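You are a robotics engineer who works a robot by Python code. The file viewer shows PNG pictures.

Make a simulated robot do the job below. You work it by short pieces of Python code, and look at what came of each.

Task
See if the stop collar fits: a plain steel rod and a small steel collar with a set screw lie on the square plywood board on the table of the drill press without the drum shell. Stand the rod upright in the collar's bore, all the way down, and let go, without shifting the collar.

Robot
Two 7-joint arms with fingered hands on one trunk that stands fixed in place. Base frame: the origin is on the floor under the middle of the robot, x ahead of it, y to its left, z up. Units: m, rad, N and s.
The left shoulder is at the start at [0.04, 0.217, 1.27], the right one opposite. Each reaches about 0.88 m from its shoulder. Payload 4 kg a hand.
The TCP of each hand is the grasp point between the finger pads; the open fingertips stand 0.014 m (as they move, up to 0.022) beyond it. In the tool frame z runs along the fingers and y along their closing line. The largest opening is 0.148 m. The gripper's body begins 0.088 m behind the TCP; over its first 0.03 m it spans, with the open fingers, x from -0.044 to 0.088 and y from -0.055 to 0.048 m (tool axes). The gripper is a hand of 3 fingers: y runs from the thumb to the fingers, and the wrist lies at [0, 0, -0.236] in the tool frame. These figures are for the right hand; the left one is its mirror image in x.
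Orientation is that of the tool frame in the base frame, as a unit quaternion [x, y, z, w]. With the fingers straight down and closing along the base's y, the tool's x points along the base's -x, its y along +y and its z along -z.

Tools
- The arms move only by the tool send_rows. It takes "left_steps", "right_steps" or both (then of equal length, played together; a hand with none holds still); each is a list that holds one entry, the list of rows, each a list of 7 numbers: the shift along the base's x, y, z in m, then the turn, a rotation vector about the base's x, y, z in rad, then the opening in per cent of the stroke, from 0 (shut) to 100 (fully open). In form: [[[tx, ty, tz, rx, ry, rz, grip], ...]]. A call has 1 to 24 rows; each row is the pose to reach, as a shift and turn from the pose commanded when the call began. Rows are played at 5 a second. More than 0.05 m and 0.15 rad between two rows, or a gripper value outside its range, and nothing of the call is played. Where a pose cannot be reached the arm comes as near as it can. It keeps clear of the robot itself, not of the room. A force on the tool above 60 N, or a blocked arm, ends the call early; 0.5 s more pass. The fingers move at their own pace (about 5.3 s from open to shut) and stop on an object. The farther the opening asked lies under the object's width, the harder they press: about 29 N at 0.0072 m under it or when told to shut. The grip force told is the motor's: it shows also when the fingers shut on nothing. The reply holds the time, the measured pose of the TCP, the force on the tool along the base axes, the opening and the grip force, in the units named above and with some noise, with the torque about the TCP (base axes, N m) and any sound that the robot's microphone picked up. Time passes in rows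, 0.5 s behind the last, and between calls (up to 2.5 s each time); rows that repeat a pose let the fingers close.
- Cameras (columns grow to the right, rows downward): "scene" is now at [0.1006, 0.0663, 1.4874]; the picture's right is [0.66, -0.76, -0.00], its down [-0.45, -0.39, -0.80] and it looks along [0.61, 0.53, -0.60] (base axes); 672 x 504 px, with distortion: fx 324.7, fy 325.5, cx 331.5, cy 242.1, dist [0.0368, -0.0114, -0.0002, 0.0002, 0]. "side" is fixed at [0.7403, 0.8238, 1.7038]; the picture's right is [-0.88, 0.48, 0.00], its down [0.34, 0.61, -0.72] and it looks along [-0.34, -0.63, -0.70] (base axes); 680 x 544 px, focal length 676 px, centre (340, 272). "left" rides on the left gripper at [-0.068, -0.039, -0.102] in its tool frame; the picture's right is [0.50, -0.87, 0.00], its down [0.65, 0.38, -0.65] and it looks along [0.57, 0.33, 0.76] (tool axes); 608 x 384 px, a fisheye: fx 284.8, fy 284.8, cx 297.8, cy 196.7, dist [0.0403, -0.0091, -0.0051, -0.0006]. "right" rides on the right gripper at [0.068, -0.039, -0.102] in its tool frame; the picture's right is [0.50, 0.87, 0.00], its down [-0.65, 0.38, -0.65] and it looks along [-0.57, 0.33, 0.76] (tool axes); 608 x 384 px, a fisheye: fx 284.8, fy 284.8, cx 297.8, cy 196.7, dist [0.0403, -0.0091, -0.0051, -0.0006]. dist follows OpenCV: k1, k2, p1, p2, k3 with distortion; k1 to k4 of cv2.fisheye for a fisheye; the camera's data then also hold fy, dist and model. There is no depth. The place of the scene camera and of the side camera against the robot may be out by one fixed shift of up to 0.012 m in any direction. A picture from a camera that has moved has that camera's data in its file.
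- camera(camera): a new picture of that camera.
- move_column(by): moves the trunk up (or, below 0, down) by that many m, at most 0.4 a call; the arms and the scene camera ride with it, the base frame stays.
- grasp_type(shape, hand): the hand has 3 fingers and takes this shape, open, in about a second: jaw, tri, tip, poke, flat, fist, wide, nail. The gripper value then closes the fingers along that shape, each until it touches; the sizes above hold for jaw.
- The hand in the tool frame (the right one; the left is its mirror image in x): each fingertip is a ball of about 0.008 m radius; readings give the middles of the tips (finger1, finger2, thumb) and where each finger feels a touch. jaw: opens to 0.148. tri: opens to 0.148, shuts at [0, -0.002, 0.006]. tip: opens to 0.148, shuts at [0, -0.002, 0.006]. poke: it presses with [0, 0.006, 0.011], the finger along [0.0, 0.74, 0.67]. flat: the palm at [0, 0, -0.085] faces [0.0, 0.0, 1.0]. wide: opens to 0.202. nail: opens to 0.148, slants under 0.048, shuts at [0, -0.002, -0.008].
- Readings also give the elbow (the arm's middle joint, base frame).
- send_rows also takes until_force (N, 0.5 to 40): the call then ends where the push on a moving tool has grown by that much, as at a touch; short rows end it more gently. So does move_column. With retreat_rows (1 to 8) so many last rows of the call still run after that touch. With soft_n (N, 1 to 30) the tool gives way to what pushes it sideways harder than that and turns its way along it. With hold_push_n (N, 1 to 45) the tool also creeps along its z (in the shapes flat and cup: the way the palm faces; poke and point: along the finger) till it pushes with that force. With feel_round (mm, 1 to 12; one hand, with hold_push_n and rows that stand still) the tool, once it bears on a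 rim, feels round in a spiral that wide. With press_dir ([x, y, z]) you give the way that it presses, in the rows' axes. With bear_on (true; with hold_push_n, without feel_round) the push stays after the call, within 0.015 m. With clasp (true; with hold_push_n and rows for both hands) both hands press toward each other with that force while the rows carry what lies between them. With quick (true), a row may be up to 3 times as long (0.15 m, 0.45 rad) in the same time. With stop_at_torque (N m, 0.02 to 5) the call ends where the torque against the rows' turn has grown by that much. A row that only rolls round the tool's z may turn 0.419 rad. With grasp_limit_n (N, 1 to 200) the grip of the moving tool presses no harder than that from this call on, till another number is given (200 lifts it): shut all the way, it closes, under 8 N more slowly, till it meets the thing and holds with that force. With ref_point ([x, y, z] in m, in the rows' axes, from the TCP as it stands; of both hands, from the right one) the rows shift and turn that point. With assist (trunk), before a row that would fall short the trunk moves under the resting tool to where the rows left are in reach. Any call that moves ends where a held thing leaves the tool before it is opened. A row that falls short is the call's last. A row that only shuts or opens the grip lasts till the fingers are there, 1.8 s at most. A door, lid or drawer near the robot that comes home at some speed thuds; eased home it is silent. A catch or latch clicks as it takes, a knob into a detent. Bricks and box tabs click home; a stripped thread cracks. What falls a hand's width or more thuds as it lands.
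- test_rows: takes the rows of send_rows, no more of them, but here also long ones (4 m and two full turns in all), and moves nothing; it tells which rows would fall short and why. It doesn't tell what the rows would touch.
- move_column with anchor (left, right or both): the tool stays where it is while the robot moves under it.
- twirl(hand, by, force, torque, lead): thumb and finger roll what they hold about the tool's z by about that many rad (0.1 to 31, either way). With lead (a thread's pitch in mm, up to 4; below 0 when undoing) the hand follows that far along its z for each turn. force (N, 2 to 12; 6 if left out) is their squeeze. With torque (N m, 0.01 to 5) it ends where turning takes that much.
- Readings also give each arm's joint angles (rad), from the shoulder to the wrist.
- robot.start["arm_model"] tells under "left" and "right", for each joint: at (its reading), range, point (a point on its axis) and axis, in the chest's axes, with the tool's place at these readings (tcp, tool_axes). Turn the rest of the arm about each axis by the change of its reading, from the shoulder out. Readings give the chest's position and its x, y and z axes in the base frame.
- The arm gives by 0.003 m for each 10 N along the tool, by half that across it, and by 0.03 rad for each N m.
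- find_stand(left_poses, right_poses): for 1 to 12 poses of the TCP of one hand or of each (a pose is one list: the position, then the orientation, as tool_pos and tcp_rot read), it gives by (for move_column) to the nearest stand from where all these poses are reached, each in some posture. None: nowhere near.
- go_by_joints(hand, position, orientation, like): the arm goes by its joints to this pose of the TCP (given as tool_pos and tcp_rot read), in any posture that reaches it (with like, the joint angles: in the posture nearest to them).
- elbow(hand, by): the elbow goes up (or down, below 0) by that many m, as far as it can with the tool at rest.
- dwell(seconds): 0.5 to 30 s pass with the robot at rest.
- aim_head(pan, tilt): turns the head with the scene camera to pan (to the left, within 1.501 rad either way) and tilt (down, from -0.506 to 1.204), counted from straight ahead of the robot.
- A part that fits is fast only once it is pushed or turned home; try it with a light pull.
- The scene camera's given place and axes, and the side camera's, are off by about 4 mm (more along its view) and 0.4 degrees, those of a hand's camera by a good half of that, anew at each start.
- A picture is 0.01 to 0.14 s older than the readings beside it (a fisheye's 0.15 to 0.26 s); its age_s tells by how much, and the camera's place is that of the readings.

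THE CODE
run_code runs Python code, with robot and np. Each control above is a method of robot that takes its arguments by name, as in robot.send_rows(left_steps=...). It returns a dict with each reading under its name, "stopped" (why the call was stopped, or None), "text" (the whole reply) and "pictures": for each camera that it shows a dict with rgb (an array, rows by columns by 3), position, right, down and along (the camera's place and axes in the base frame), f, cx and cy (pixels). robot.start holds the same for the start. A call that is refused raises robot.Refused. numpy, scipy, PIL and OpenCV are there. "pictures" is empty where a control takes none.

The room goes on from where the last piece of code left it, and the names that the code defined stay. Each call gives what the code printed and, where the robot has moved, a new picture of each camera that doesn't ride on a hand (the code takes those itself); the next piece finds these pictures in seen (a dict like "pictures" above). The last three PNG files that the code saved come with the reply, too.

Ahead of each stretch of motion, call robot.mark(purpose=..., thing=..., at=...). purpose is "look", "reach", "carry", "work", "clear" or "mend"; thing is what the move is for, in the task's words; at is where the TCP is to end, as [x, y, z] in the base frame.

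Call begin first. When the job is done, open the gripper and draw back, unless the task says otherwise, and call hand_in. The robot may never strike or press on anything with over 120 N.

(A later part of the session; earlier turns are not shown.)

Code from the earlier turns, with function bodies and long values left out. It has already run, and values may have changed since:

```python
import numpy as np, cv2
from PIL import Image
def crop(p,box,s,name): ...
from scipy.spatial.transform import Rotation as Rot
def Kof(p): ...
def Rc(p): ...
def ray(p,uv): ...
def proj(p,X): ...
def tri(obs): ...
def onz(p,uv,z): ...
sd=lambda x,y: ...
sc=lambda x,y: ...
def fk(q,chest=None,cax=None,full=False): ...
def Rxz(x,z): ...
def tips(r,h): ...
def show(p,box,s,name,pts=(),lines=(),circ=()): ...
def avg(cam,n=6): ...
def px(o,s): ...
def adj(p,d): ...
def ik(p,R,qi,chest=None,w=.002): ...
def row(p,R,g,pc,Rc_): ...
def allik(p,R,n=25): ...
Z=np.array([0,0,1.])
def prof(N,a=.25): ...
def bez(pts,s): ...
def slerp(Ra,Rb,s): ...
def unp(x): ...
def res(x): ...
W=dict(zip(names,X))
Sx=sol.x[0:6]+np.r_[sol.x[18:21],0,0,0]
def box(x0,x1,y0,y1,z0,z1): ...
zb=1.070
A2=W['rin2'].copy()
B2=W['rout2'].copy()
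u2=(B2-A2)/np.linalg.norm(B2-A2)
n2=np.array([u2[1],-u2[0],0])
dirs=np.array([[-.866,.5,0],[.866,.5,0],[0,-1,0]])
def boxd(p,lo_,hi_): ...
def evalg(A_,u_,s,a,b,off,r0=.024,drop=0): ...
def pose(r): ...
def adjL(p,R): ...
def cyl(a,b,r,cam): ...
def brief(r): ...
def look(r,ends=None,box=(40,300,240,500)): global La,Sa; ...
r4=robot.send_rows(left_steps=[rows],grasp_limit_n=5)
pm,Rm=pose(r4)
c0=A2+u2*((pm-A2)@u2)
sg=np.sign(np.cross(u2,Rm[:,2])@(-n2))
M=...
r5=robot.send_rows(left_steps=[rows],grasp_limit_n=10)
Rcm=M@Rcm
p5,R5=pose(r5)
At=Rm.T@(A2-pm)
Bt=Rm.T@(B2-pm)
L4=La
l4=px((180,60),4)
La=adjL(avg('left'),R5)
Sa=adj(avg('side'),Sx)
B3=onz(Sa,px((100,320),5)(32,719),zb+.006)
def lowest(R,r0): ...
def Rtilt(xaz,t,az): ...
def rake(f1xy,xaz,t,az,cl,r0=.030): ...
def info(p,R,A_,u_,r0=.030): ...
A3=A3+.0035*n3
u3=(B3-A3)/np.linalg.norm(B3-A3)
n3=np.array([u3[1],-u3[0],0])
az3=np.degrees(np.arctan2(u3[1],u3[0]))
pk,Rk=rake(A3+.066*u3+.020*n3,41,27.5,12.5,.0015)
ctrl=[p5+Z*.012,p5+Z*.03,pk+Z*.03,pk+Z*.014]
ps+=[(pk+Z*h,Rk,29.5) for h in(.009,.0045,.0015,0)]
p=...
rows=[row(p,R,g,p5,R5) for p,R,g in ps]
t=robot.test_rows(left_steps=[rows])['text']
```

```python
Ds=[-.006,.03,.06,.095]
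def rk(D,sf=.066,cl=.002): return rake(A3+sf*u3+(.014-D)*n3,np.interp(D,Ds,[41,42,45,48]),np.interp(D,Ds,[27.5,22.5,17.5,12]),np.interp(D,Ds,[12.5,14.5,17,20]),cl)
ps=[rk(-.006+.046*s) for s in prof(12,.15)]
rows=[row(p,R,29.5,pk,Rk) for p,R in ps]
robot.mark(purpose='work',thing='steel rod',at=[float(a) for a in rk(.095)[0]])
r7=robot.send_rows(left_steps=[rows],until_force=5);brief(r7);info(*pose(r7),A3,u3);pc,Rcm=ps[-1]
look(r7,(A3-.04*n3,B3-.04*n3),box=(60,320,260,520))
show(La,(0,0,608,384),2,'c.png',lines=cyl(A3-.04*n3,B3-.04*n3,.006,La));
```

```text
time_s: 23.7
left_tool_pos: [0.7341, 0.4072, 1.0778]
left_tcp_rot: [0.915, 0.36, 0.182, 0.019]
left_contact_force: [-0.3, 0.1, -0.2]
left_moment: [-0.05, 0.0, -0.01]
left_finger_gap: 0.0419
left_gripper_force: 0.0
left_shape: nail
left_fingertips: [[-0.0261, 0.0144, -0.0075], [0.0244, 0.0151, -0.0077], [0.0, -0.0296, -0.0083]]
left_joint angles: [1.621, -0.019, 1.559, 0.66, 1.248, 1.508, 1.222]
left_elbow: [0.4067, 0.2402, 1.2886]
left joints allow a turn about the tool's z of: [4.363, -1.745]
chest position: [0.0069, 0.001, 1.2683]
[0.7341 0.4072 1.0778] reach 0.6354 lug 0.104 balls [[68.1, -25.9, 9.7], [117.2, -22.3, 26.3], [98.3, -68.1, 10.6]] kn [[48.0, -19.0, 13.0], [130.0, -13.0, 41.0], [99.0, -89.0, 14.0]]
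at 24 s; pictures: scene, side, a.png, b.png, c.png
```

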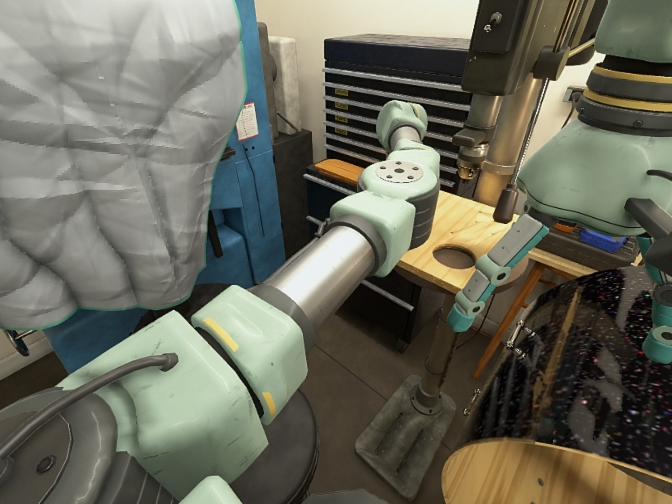

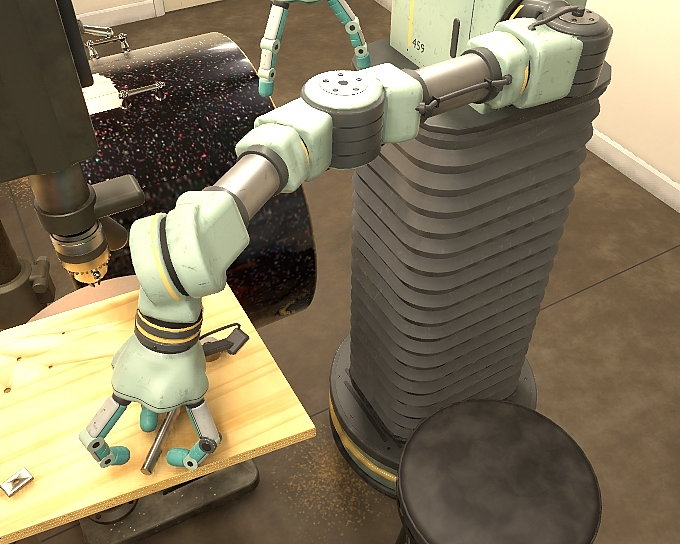

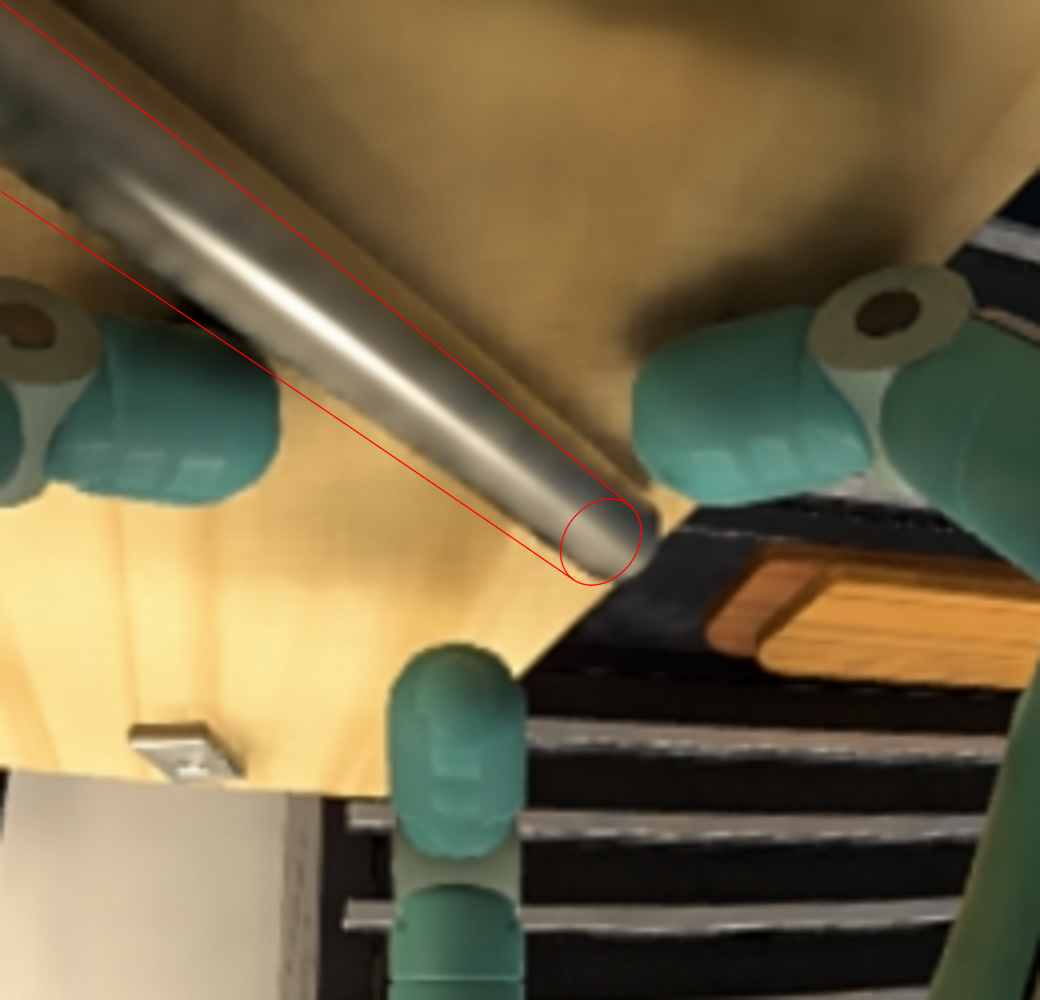

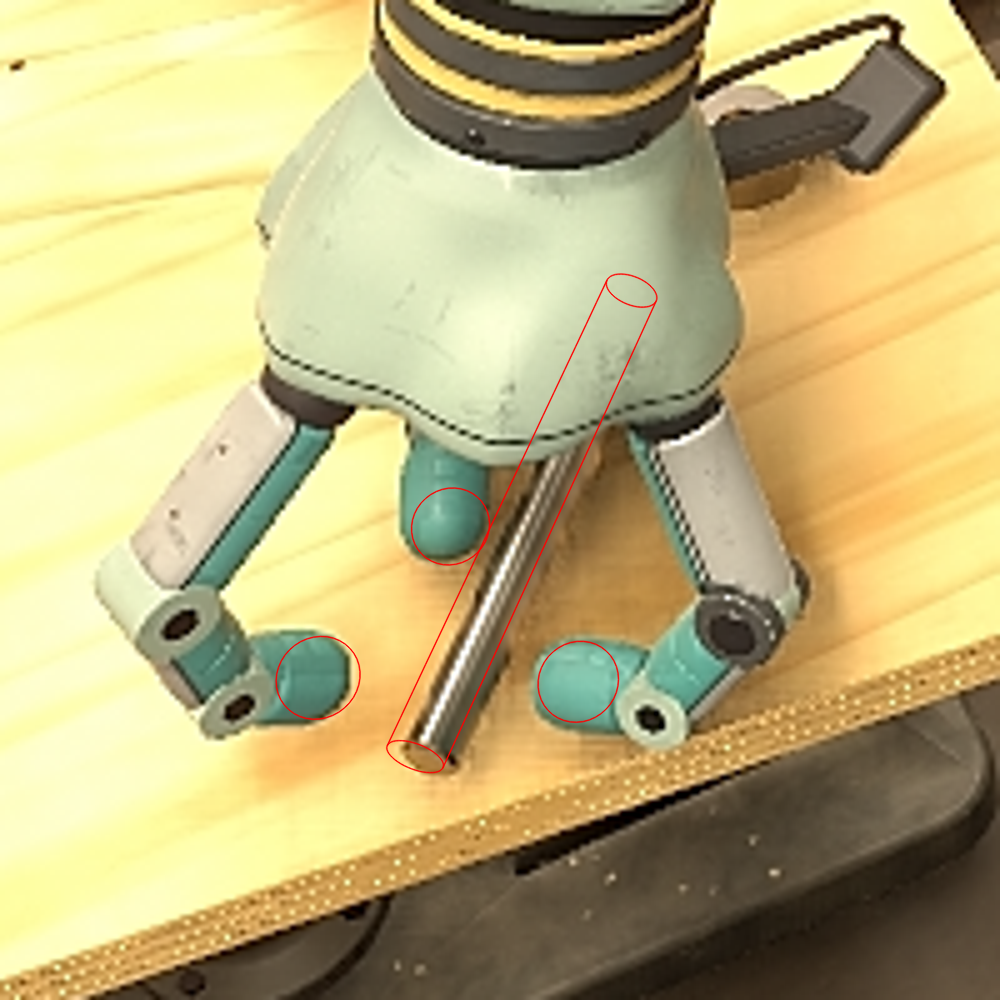

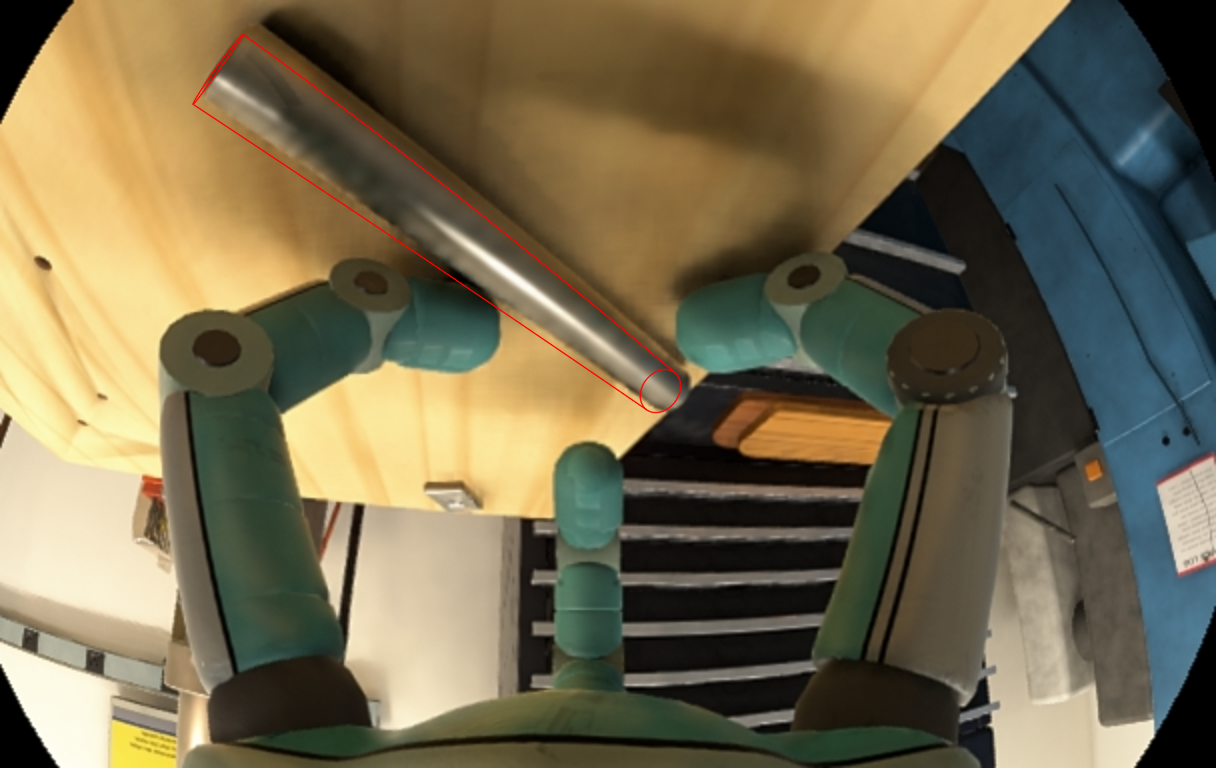

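```python
ps=[]
for s in prof(17,.15):
    D=.04+.054*s
    ps.append(rake(A3+(.066-.048*s)*u3+(.014-D)*n3,43+5.8*s,20.83+(0.7-20.83)*s,15.3-3*s,.002))
for p,R in ps[::4]: info(p,R,A3,u3)
pe,Re=ps[-1]
ps+=[(pe-Z*h,Re) for h in(.0007,.0014,.0021,.0028)]
rows=[row(p,R,29.5,pc,Rcm) for p,R in ps]
t=robot.test_rows(left_steps=[rows])['text'];print(t)
if t.startswith('every'):
    robot.mark(purpose='work',thing='steel rod',at=[float(a) for a in pe])
    r8=robot.send_rows(left_steps=[rows],until_force=4);brief(r8);info(*pose(r8),A3,u3);pc,Rcm=ps[-1]
    look(r8,(A3-.096*n3,B3-.096*n3),box=(100,320,300,520))
    show(La,(0,0,608,384),2,'c.png',lines=cyl(A3-.096*n3,B3-.096*n3,.006,La),pts=[W[k] for k in W]);
```

```text
[0.7316 0.4057 1.0778] reach 0.6347 lug 0.104 balls [[65.3, -26.7, 10.0], [114.6, -23.2, 26.1], [95.6, -69.0, 10.7]] kn [[45.0, -19.0, 13.0], [128.0, -14.0, 40.0], [96.0, -90.0, 15.0]]
[0.7131 0.4057 1.0761] reach 0.6363 lug 0.110 balls [[53.6, -39.9, 10.0], [104.1, -37.0, 22.1], [82.9, -82.9, 10.0]] kn [[34.0, -32.0, 15.0], [118.0, -27.0, 35.0], [83.0, -104.0, 15.0]]
[0.6918 0.4057 1.0746] reach 0.6384 lug 0.116 balls [[40.3, -54.9, 10.4], [91.7, -52.8, 18.1], [68.4, -98.6, 10.0]] kn [[21.0, -46.0, 16.0], [107.0, -43.0, 29.0], [68.0, -120.0, 16.0]]
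[0.6704 0.4055 1.0731] reach 0.6407 lug 0.122 balls [[27.1, -69.8, 10.3], [78.9, -68.9, 13.7], [53.9, -114.3, 10.0]] kn [[9.0, -60.0, 17.0], [96.0, -59.0, 23.0], [54.0, -135.0, 17.0]]
[0.6557 0.4054 1.0719] reach 0.6421 lug 0.125 balls [[18.0, -80.0, 10.1], [70.0, -80.0, 10.6], [44.0, -125.0, 10.0]] kn [[0.0, -70.0, 18.0], [87.0, -70.0, 19.0], [44.0, -145.0, 18.0]]
every row is in reach
left fingertips at the last pose, as now bent (base frame): [[0.651, 0.377, 1.076], [0.685, 0.415, 1.077], [0.634, 0.426, 1.076]]
time_s: 28.7
left_tool_pos: [0.6564, 0.405, 1.0701]
left_tcp_rot: [0.91, 0.414, 0.007, 0.0]
left_contact_force: [-0.1, -0.3, 0.9]
left_moment: [-0.01, 0.03, -0.01]
left_finger_gap: 0.043
left_gripper_force: 0.2
left_shape: nail
left_fingertips: [[-0.0261, 0.0144, -0.0075], [0.0267, 0.014, -0.0071], [0.0, -0.0296, -0.0083]]
left_touch: [[-0.0248, 0.0099, 0.0002], -, -]
left_joint angles: [1.623, 0.073, 1.511, 0.52, 0.941, 1.99, 1.176]
left_elbow: [0.402, 0.271, 1.2882]
left joints allow a turn about the tool's z of: [4.363, -1.745]
chest position: [0.0066, 0.0011, 1.2683]
[0.6564 0.405  1.0701] reach 0.6422 lug 0.124 balls [[18.1, -79.1, 8.2], [70.1, -79.2, 8.8], [44.0, -124.2, 8.2]] kn [[0.0, -69.0, 16.0], [88.0, -69.0, 17.0], [44.0, -145.0, 16.0]]
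at 29 s; pictures: scene, side, a.png, b.png, c.png
```

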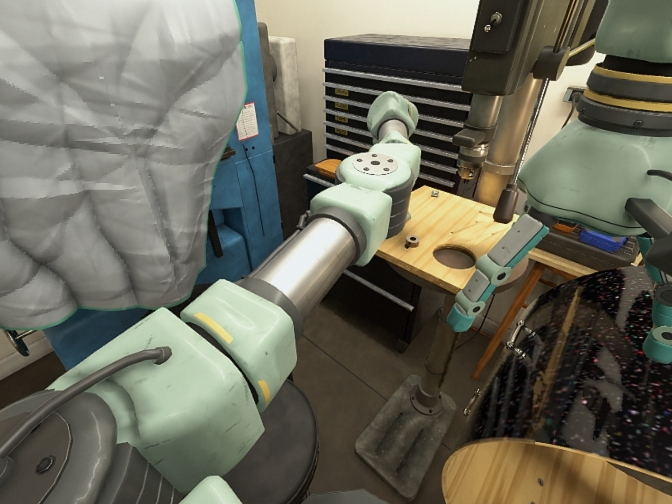

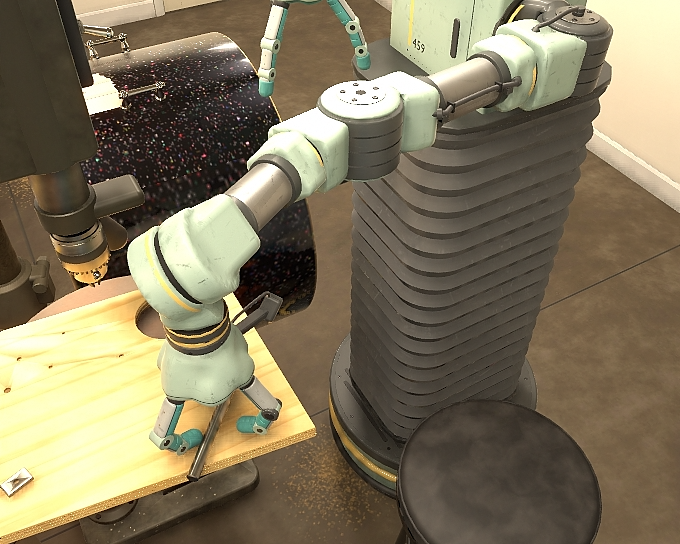

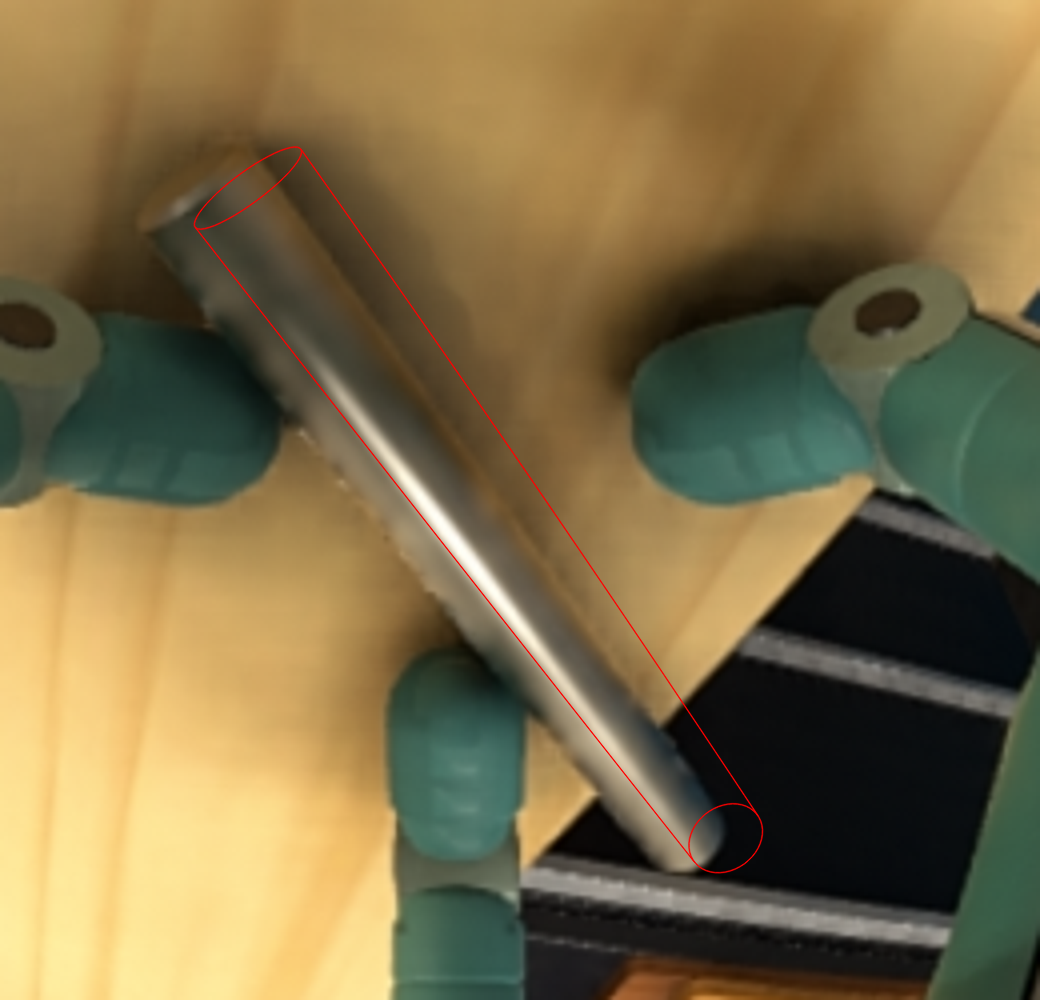

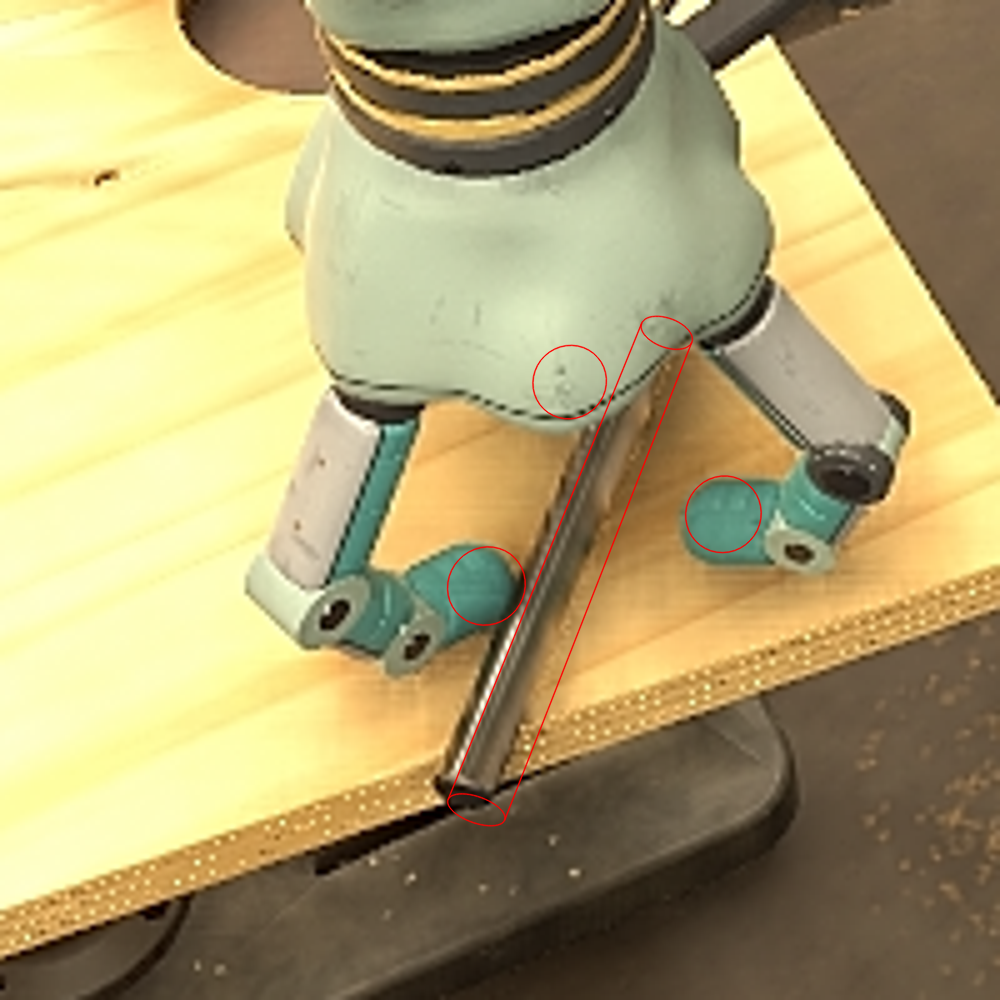

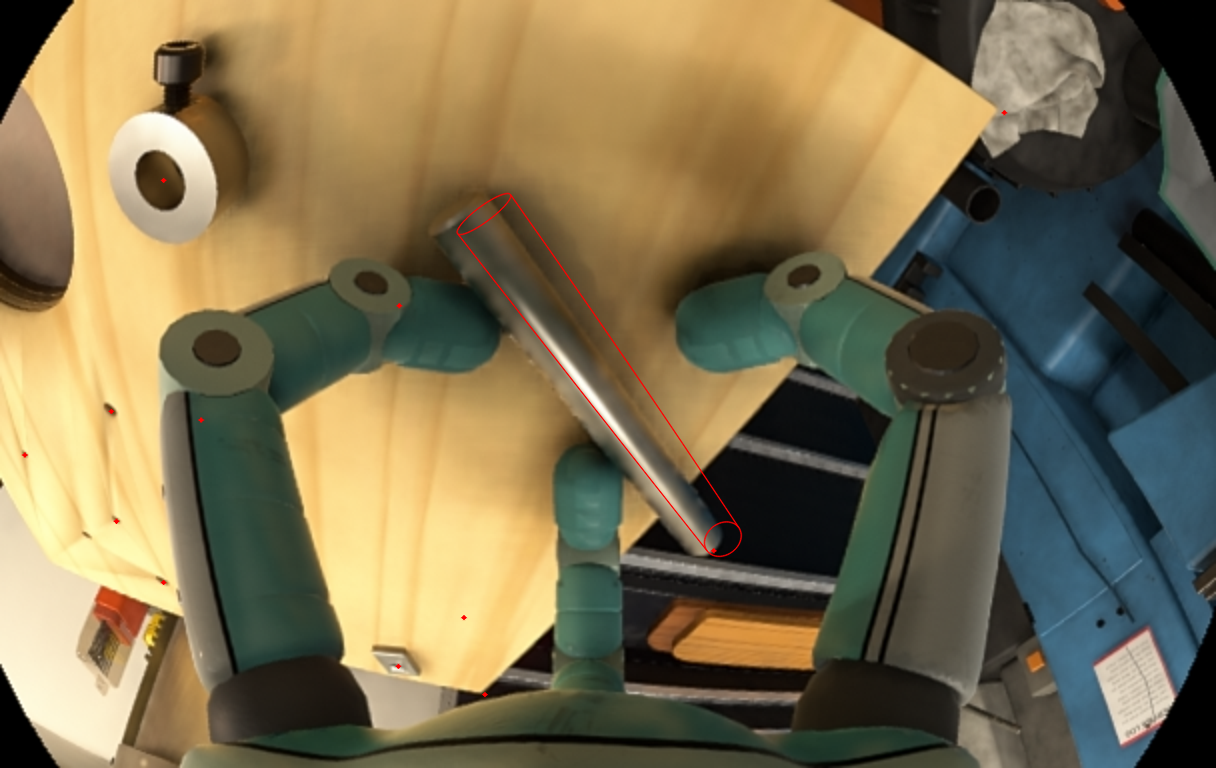

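```python
L8=avg('left');S8=avg('side');C8=avg('scene')
p8,R8=pose(r8)
robot.mark(purpose='reach',thing='steel rod',at=[float(a) for a in p8+n3*.004])
rows=[[float(a) for a in list(n3*.004*f)]+[0,0,0,g] for f,g in [(.25,25),(.5,21),(.75,17),(1,0),(1,0),(1,0),(1,0)]]
r9=robot.send_rows(left_steps=[rows],grasp_limit_n=6,hold_push_n=3);brief(r9);print(tips(r9,'left'))
A4=A3-.0935*n3-.003*u3;B4=B3-.0935*n3-.003*u3
look(r9,(A4,B4),box=(100,320,300,520));L9=La
```

```text
time_s: 31.5
left_tool_pos: [0.6591, 0.4044, 1.0673]
left_tcp_rot: [0.91, 0.415, 0.007, 0.0]
left_contact_force: [-1.9, 0.0, 4.7]
left_mean force: [-0.83, 0.49, 2.42]
left_moment: [0.06, 0.03, -0.02]
left_finger_gap: 0.0184
left_gripper_force: 5.7
left_shape: nail
left_fingertips: [[-0.0106, 0.0087, -0.0111], [0.0109, 0.007, -0.0109], [0.0003, -0.0169, -0.01]]
left_touch: [[-0.0105, 0.0016, -0.009], [0.0098, 0.0013, -0.0092], [0.0002, -0.014, -0.0056]]
left_joint angles: [1.62, 0.089, 1.508, 0.473, 0.949, 1.983, 1.211]
left_elbow: [0.3998, 0.2773, 1.2914]
left joints allow a turn about the tool's z of: [4.363, -1.745]
chest position: [0.0057, 0.0015, 1.2686]
[[0.6586 0.3906 1.0783]
 [0.6714 0.408  1.0784]
 [0.6464 0.4156 1.0772]]
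at 31 s; pictures: scene, side, a.png, b.png
```

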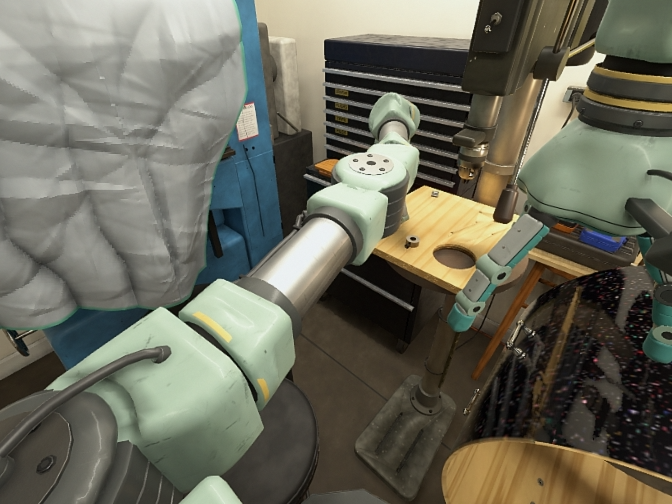

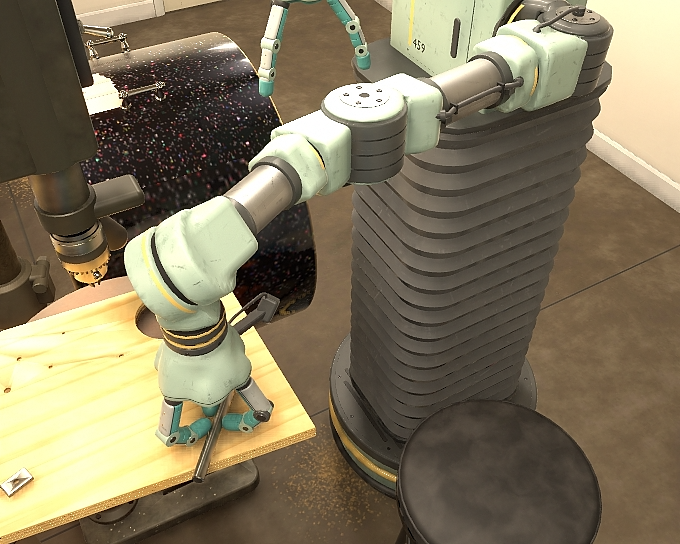

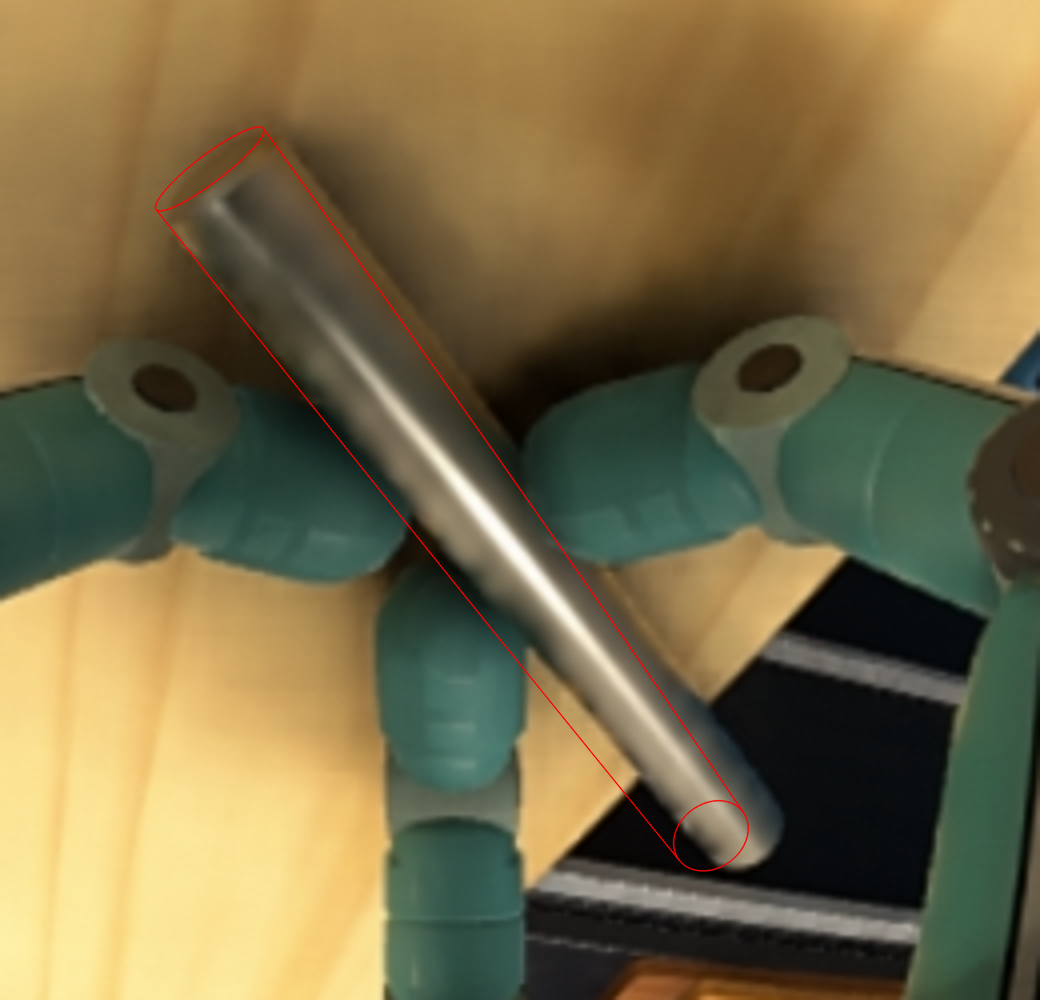

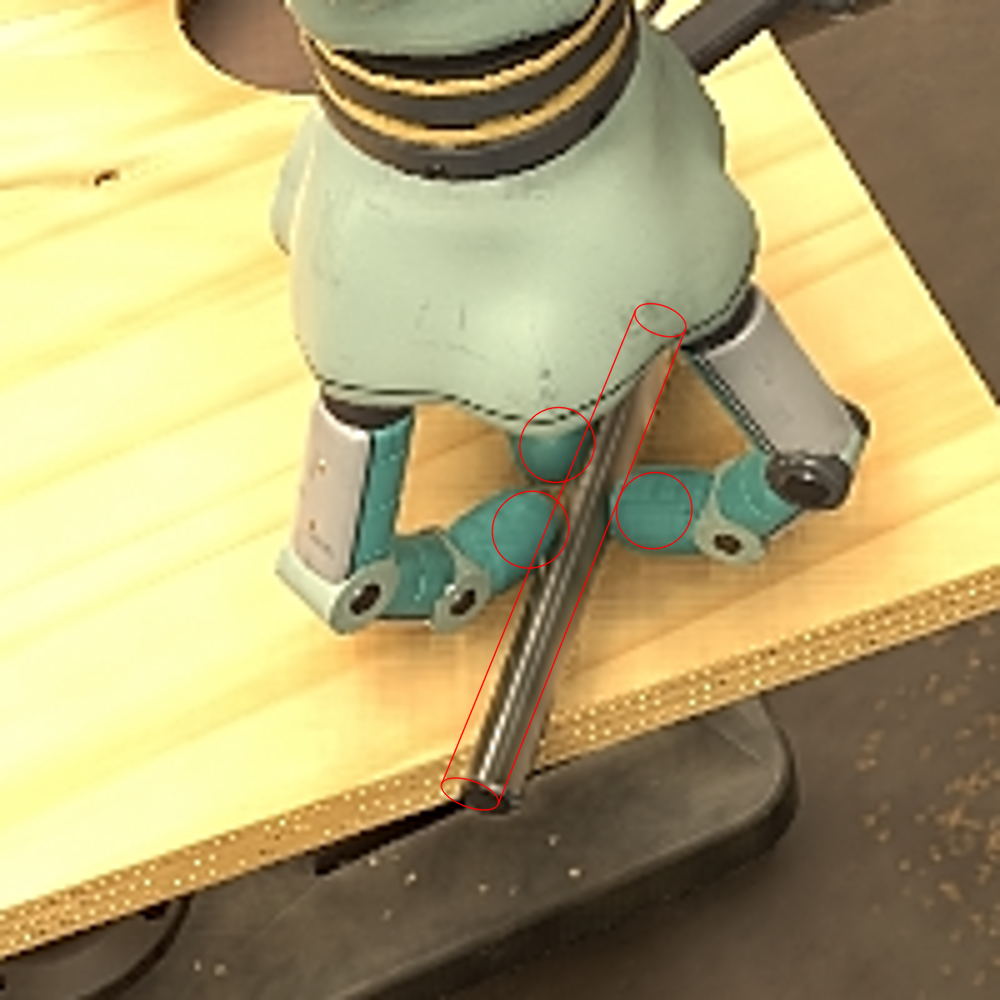

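```python
p9,R9=pose(r9)
robot.mark(purpose='carry',thing='steel rod',at=[float(a) for a in W['collar']+Z*.075])
rows=[[0,0,h,0,0,0,0] for h in(.002,.005,.009,.013,.016)]
r10=robot.send_rows(left_steps=[rows]);brief(r10);print(tips(r10,'left'))
look(r10,None,box=(100,320,300,520));L10=La
Image.fromarray(np.hstack([show(L9,(200,80,400,290),4,None),show(L10,(200,80,400,290),4,None)])).save('a.png')
```

```text
time_s: 33.9
left_tool_pos: [0.6597, 0.4028, 1.0814]
left_tcp_rot: [0.91, 0.414, 0.007, 0.0]
left_contact_force: [0.0, 0.4, -2.0]
left_moment: [-0.04, 0.03, 0.02]
left_finger_gap: 0.0166
left_gripper_force: 5.8
left_shape: nail
left_fingertips: [[-0.01, 0.0083, -0.0094], [0.0099, 0.0085, -0.0107], [0.0002, -0.0172, -0.0089]]
left_touch: [[-0.0111, 0.0009, -0.0082], [0.0084, 0.001, -0.0059], [0.0005, -0.0111, -0.008]]
left_joint angles: [1.641, 0.075, 1.501, 0.501, 0.929, 2.018, 1.178]
left_elbow: [0.3982, 0.273, 1.2956]
left joints allow a turn about the tool's z of: [4.363, -1.745]
chest position: [0.0065, 0.0013, 1.2689]
[[0.6593 0.3898 1.0907]
 [0.6725 0.4046 1.0923]
 [0.6468 0.4142 1.0902]]
at 34 s; pictures: scene, side, b.png, a.png
```

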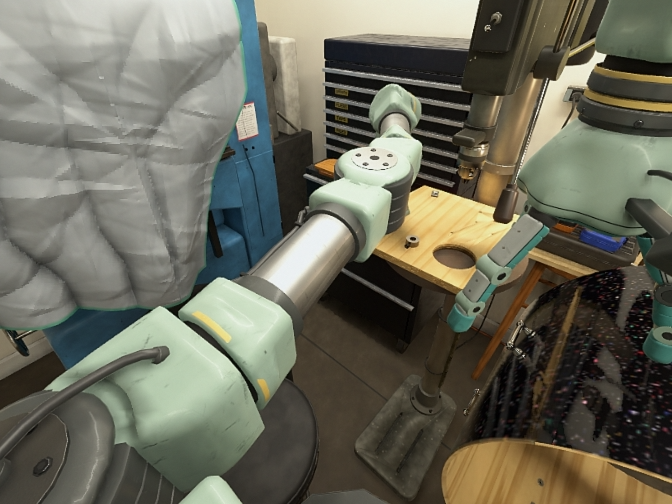

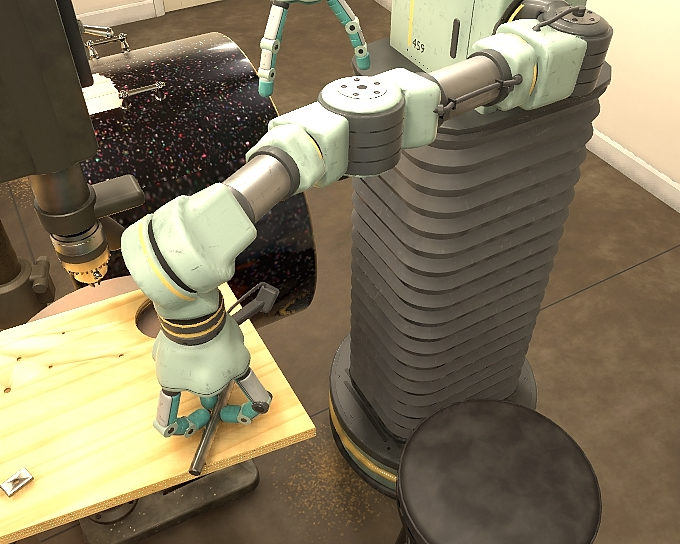

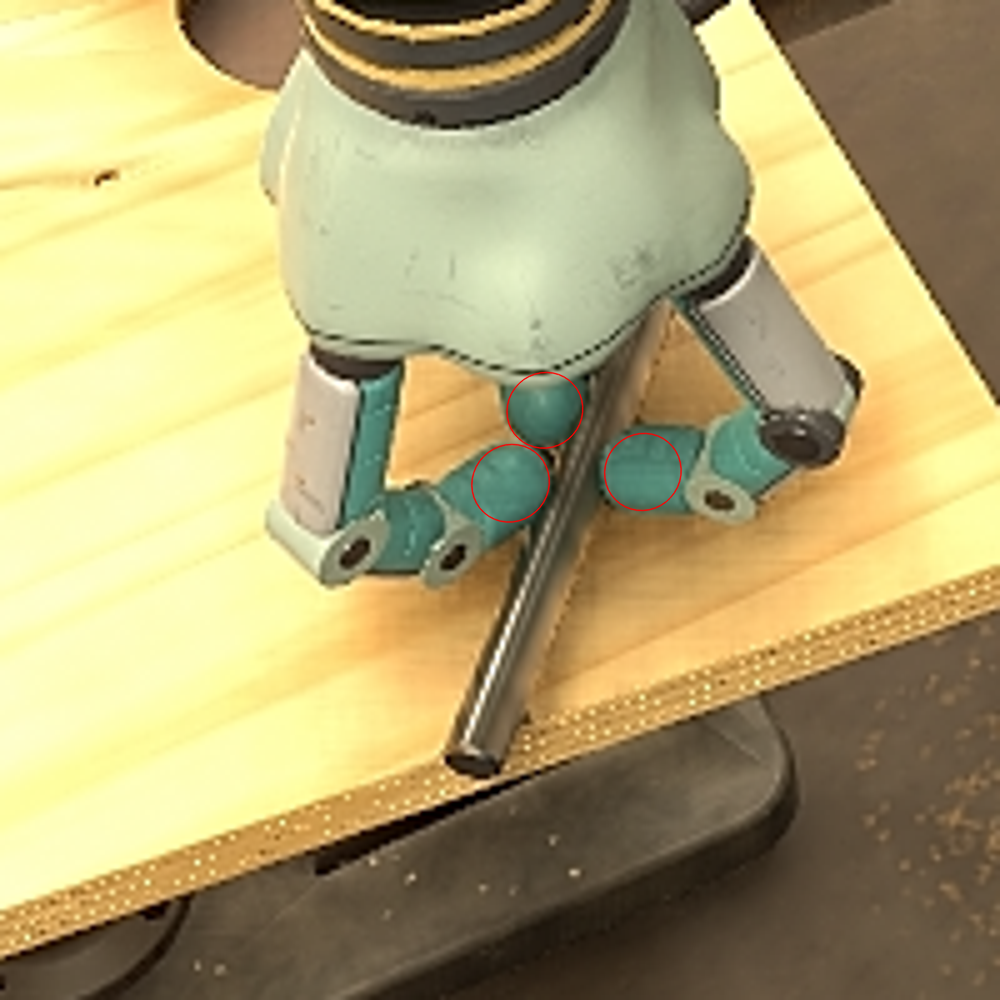

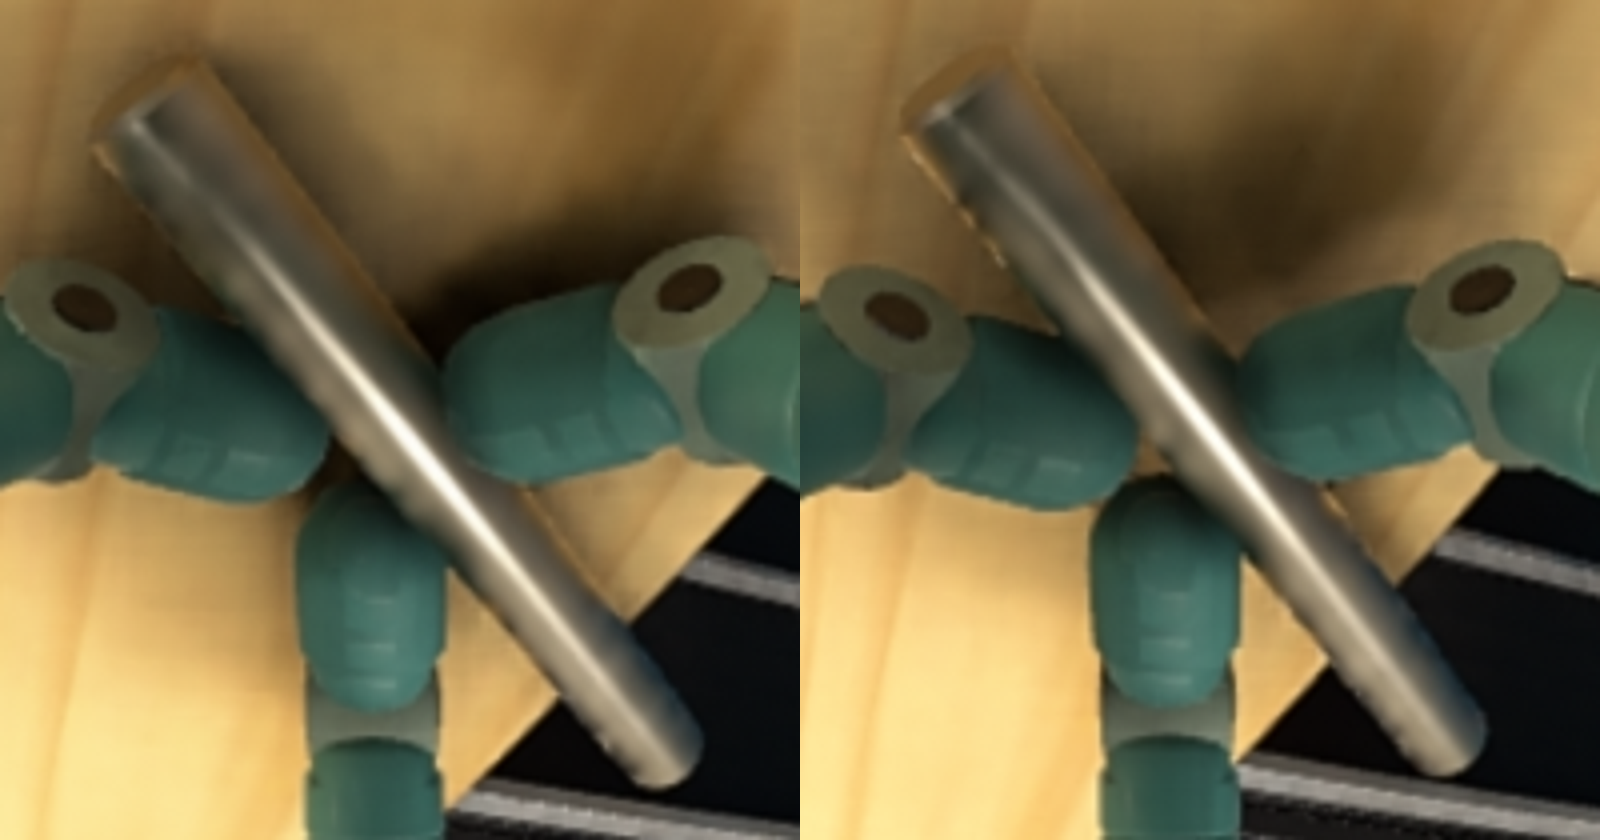

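```python
p10,R10=pose(r10)
L10b=avg('left');print('change',np.abs(L10b['rgb']-L10['rgb'])[80:290,200:400].mean())
q10=np.array(r10['left_joint angles'])
tipT=np.array([.073,-.0045,-.005])
def Rins(az): return Rxz(-Z,[np.cos(np.radians(az)),np.sin(np.radians(az)),0])
for az in [-45,-55,-65,-72,-78]:
    Ri=Rins(az);pi_=W['collar']+Z*.01-Ri@tipT
    ctrl=[p10,np.array([.635,.37,1.15]),pi_]
    ps=[(bez(ctrl,s),slerp(R10,Ri,s)) for s in prof(20)]
    q=q10.copy();em=0
    for p,R in ps: q,e=ik(p,R,q);em=max(e,em)
    print(az,np.round(q,2),round(em,4),fk(q,full=True)[2][3],np.linalg.norm(pi_-.236*Ri[:,2]-[.04,.217,1.27]),Rot.from_matrix(Ri@R10.T).magnitude())
    print(robot.test_rows(left_steps=[[row(p,R,0,p10,R10) for p,R in ps]])['text'].split('\n')[0])
```

```text
change 1.5363981481481483
-45 [1.78 0.05 2.25 1.51 1.25 2.75 1.2 ] 0.0023 [0.3993 0.2591 1.327 ] 0.5130444555619 2.059750633300388
every row is in reach
-55 [1.76 0.15 2.3  1.29 1.06 2.78 1.19] 0.007 [0.3945 0.2942 1.3198] 0.5521940582243838 1.9657652196917794
left hand would fall short: row 5, 6, 7, 8 (row 5: the arm is stretched; short by 0.008 m and 0.122 rad; another posture of the arm reaches the last pose; with assist the robot looks for a place from which the rows are in reach)
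-65 [1.72 0.25 2.37 1.02 0.93 2.78 1.26] 0.0145 [0.3873 0.3286 1.3027] 0.5917495197773849 1.8792131339528981
left hand would fall short: row 4, 5, 6, 7, 8, 9, 10, 11, 12, 13, 14, 15, 16, 17 (row 4: the arm is stretched; short by 0.007 m and 0.087 rad; another posture of the arm reaches the last pose; with assist the robot looks for a place from which the rows are in reach)
-72 [1.66 0.33 2.43 0.77 0.87 2.78 1.36] 0.0212 [0.3799 0.3529 1.2791] 0.6190463668067416 1.8237006630753165
left hand would fall short: row 4, 5, 6, 7, 8, 9, 10, 11, 12, 13, 14, 15, 16, 17, 18, 19, 20 (row 4: the arm is stretched; short by 0.007 m and 0.087 rad; another posture of the arm reaches the last pose; with assist the robot looks for a place from which the rows are in reach)
-78 [1.52 0.4  2.35 0.4  1.05 2.78 1.57] 0.028 [0.3665 0.3788 1.2338] 0.6418895613638753 1.77982843986589
left hand would fall short: row 4, 5, 6, 7, 8, 9, 10, 11, 12, 13, 14, 15, 16, 17, 18, 19, 20 (row 4: the arm is stretched; short by 0.009 m and 0.105 rad; another posture of the arm reaches the last pose; with assist the robot looks for a place from which the rows are in reach)
at 34 s; pictures: scene, side
```

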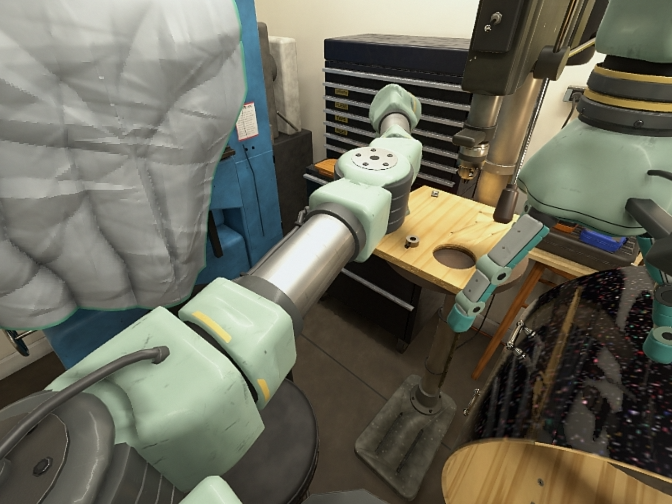

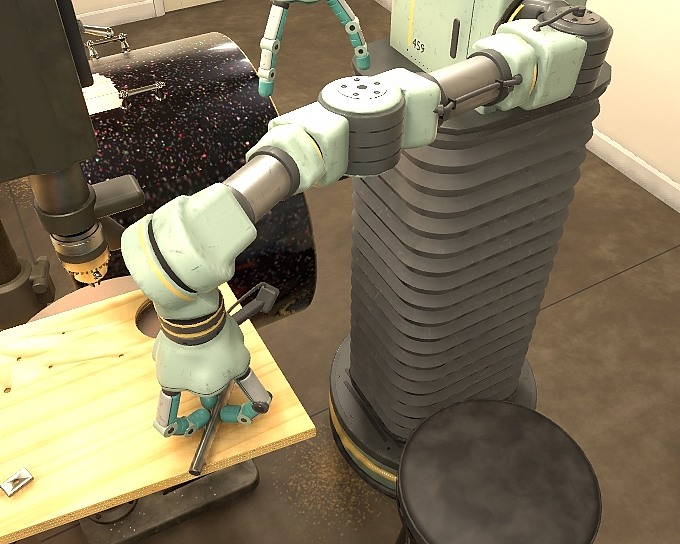

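```python
Ri=Rins(-45);tip0=p10+R10@tipT;tip1=W['collar']+Z*.012
ctrl=[tip0,np.array([.655,.405,1.105]),np.array([.635,.34,1.112]),tip1]
ps=[]
for s in prof(22):
    R=slerp(R10,Ri,s);ps.append((bez(ctrl,s)-R@tipT,R))
kn=np.array([[.043,.025,-.05],[0,-.05,-.05],[-.043,.025,-.05],[.03,.018,-.016],[0,-.037,-.016]])
q=q10.copy()
for i,(p,R) in enumerate(ps):
    q,e=ik(p,R,q)
    if i%2: print(p,p+R@tipT,'reach %.3f'%np.linalg.norm(p-.236*R[:,2]-[.04,.217,1.27]),'low %.3f'%((p+kn@R.T)[:,2].min()-.013-zb),np.round(q,2))
rows=[row(p,R,0,p10,R10) for p,R in ps]
t=robot.test_rows(left_steps=[rows])['text'];print(t)
if t.startswith('every'):
    robot.mark(purpose='carry',thing='steel rod',at=[float(a) for a in ps[-1][0]-Z*.025])
    r11=robot.send_rows(left_steps=[rows]);brief(r11);p11,R11=pose(r11)
    L11=avg('left');S11=avg('side');C11=avg('scene')
    show(L11,(150,60,470,330),4,'a.png');show(S11,(150,230,300,380),7,'b.png');show(C11,(370,170,460,260),10,'c.png')
```

```text
[0.658  0.3978 1.0847] [0.701  0.4571 1.0885] reach 0.645 low 0.017 [1.64 0.17 1.51 0.29 0.95 2.03 1.31]
[0.6535 0.3834 1.0947] [0.6919 0.4458 1.0917] reach 0.642 low 0.024 [1.66 0.15 1.55 0.39 0.96 2.11 1.28]
[0.648  0.362  1.1111] [0.6784 0.4271 1.0964] reach 0.637 low 0.036 [1.69 0.13 1.61 0.53 0.97 2.24 1.25]
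[0.6441 0.3419 1.1285] [0.6657 0.4061 1.1005] reach 0.627 low 0.049 [1.71 0.1  1.69 0.68 0.97 2.36 1.22]
[0.642  0.3261 1.144 ] [0.6551 0.3856 1.1033] reach 0.613 low 0.061 [1.74 0.09 1.78 0.83 0.98 2.46 1.21]
[0.6409 0.3148 1.1568] [0.6466 0.366  1.1046] reach 0.595 low 0.067 [1.76 0.07 1.87 0.99 1.01 2.54 1.2 ]
[0.6403 0.308  1.1659] [0.64   0.3477 1.1043] reach 0.574 low 0.069 [1.77 0.06 1.96 1.15 1.05 2.61 1.2 ]
[0.6396 0.3054 1.1707] [0.6351 0.3312 1.1022] reach 0.551 low 0.065 [1.78 0.05 2.06 1.3  1.11 2.67 1.19]
[0.6386 0.3063 1.1707] [0.6321 0.3183 1.0987] reach 0.529 low 0.053 [1.78 0.04 2.15 1.42 1.17 2.74 1.19]
[0.6377 0.3082 1.1687] [0.6309 0.3115 1.0958] reach 0.517 low 0.045 [1.77 0.04 2.21 1.49 1.22 2.78 1.19]
[0.6373 0.3091 1.1677] [0.6306 0.3094 1.0947] reach 0.513 low 0.042 [1.77 0.04 2.23 1.51 1.23 2.79 1.19]
every row is in reach
left fingertips at the last pose, as now bent (base frame): [[0.636, 0.323, 1.178], [0.636, 0.323, 1.158], [0.619, 0.304, 1.168]]
time_s: 38.7
left_tool_pos: [0.6345, 0.308, 1.167]
left_tcp_rot: [0.27, 0.654, -0.27, 0.654]
left_contact_force: [0.2, -0.3, -1.3]
left_moment: [0.04, -0.01, -0.01]
left_finger_gap: 0.0166
left_gripper_force: 6.2
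left_shape: nail
left_fingertips: [[-0.01, 0.0083, -0.0094], [0.0099, 0.0085, -0.0107], [0.0002, -0.0172, -0.0089]]
left_touch: [[-0.0098, 0.0005, -0.0082], [0.0094, 0.0014, -0.0067], [0.0003, -0.0108, -0.0077]]
left_joint angles: [1.843, 0.079, 2.314, 1.557, 1.21, 2.679, 1.185]
left_elbow: [0.3971, 0.2655, 1.3477]
left joints allow a turn about the tool's z of: [4.363, -1.745]
chest position: [0.006, 0.0016, 1.2685]
at 39 s; pictures: scene, side, a.png, b.png, c.png
```

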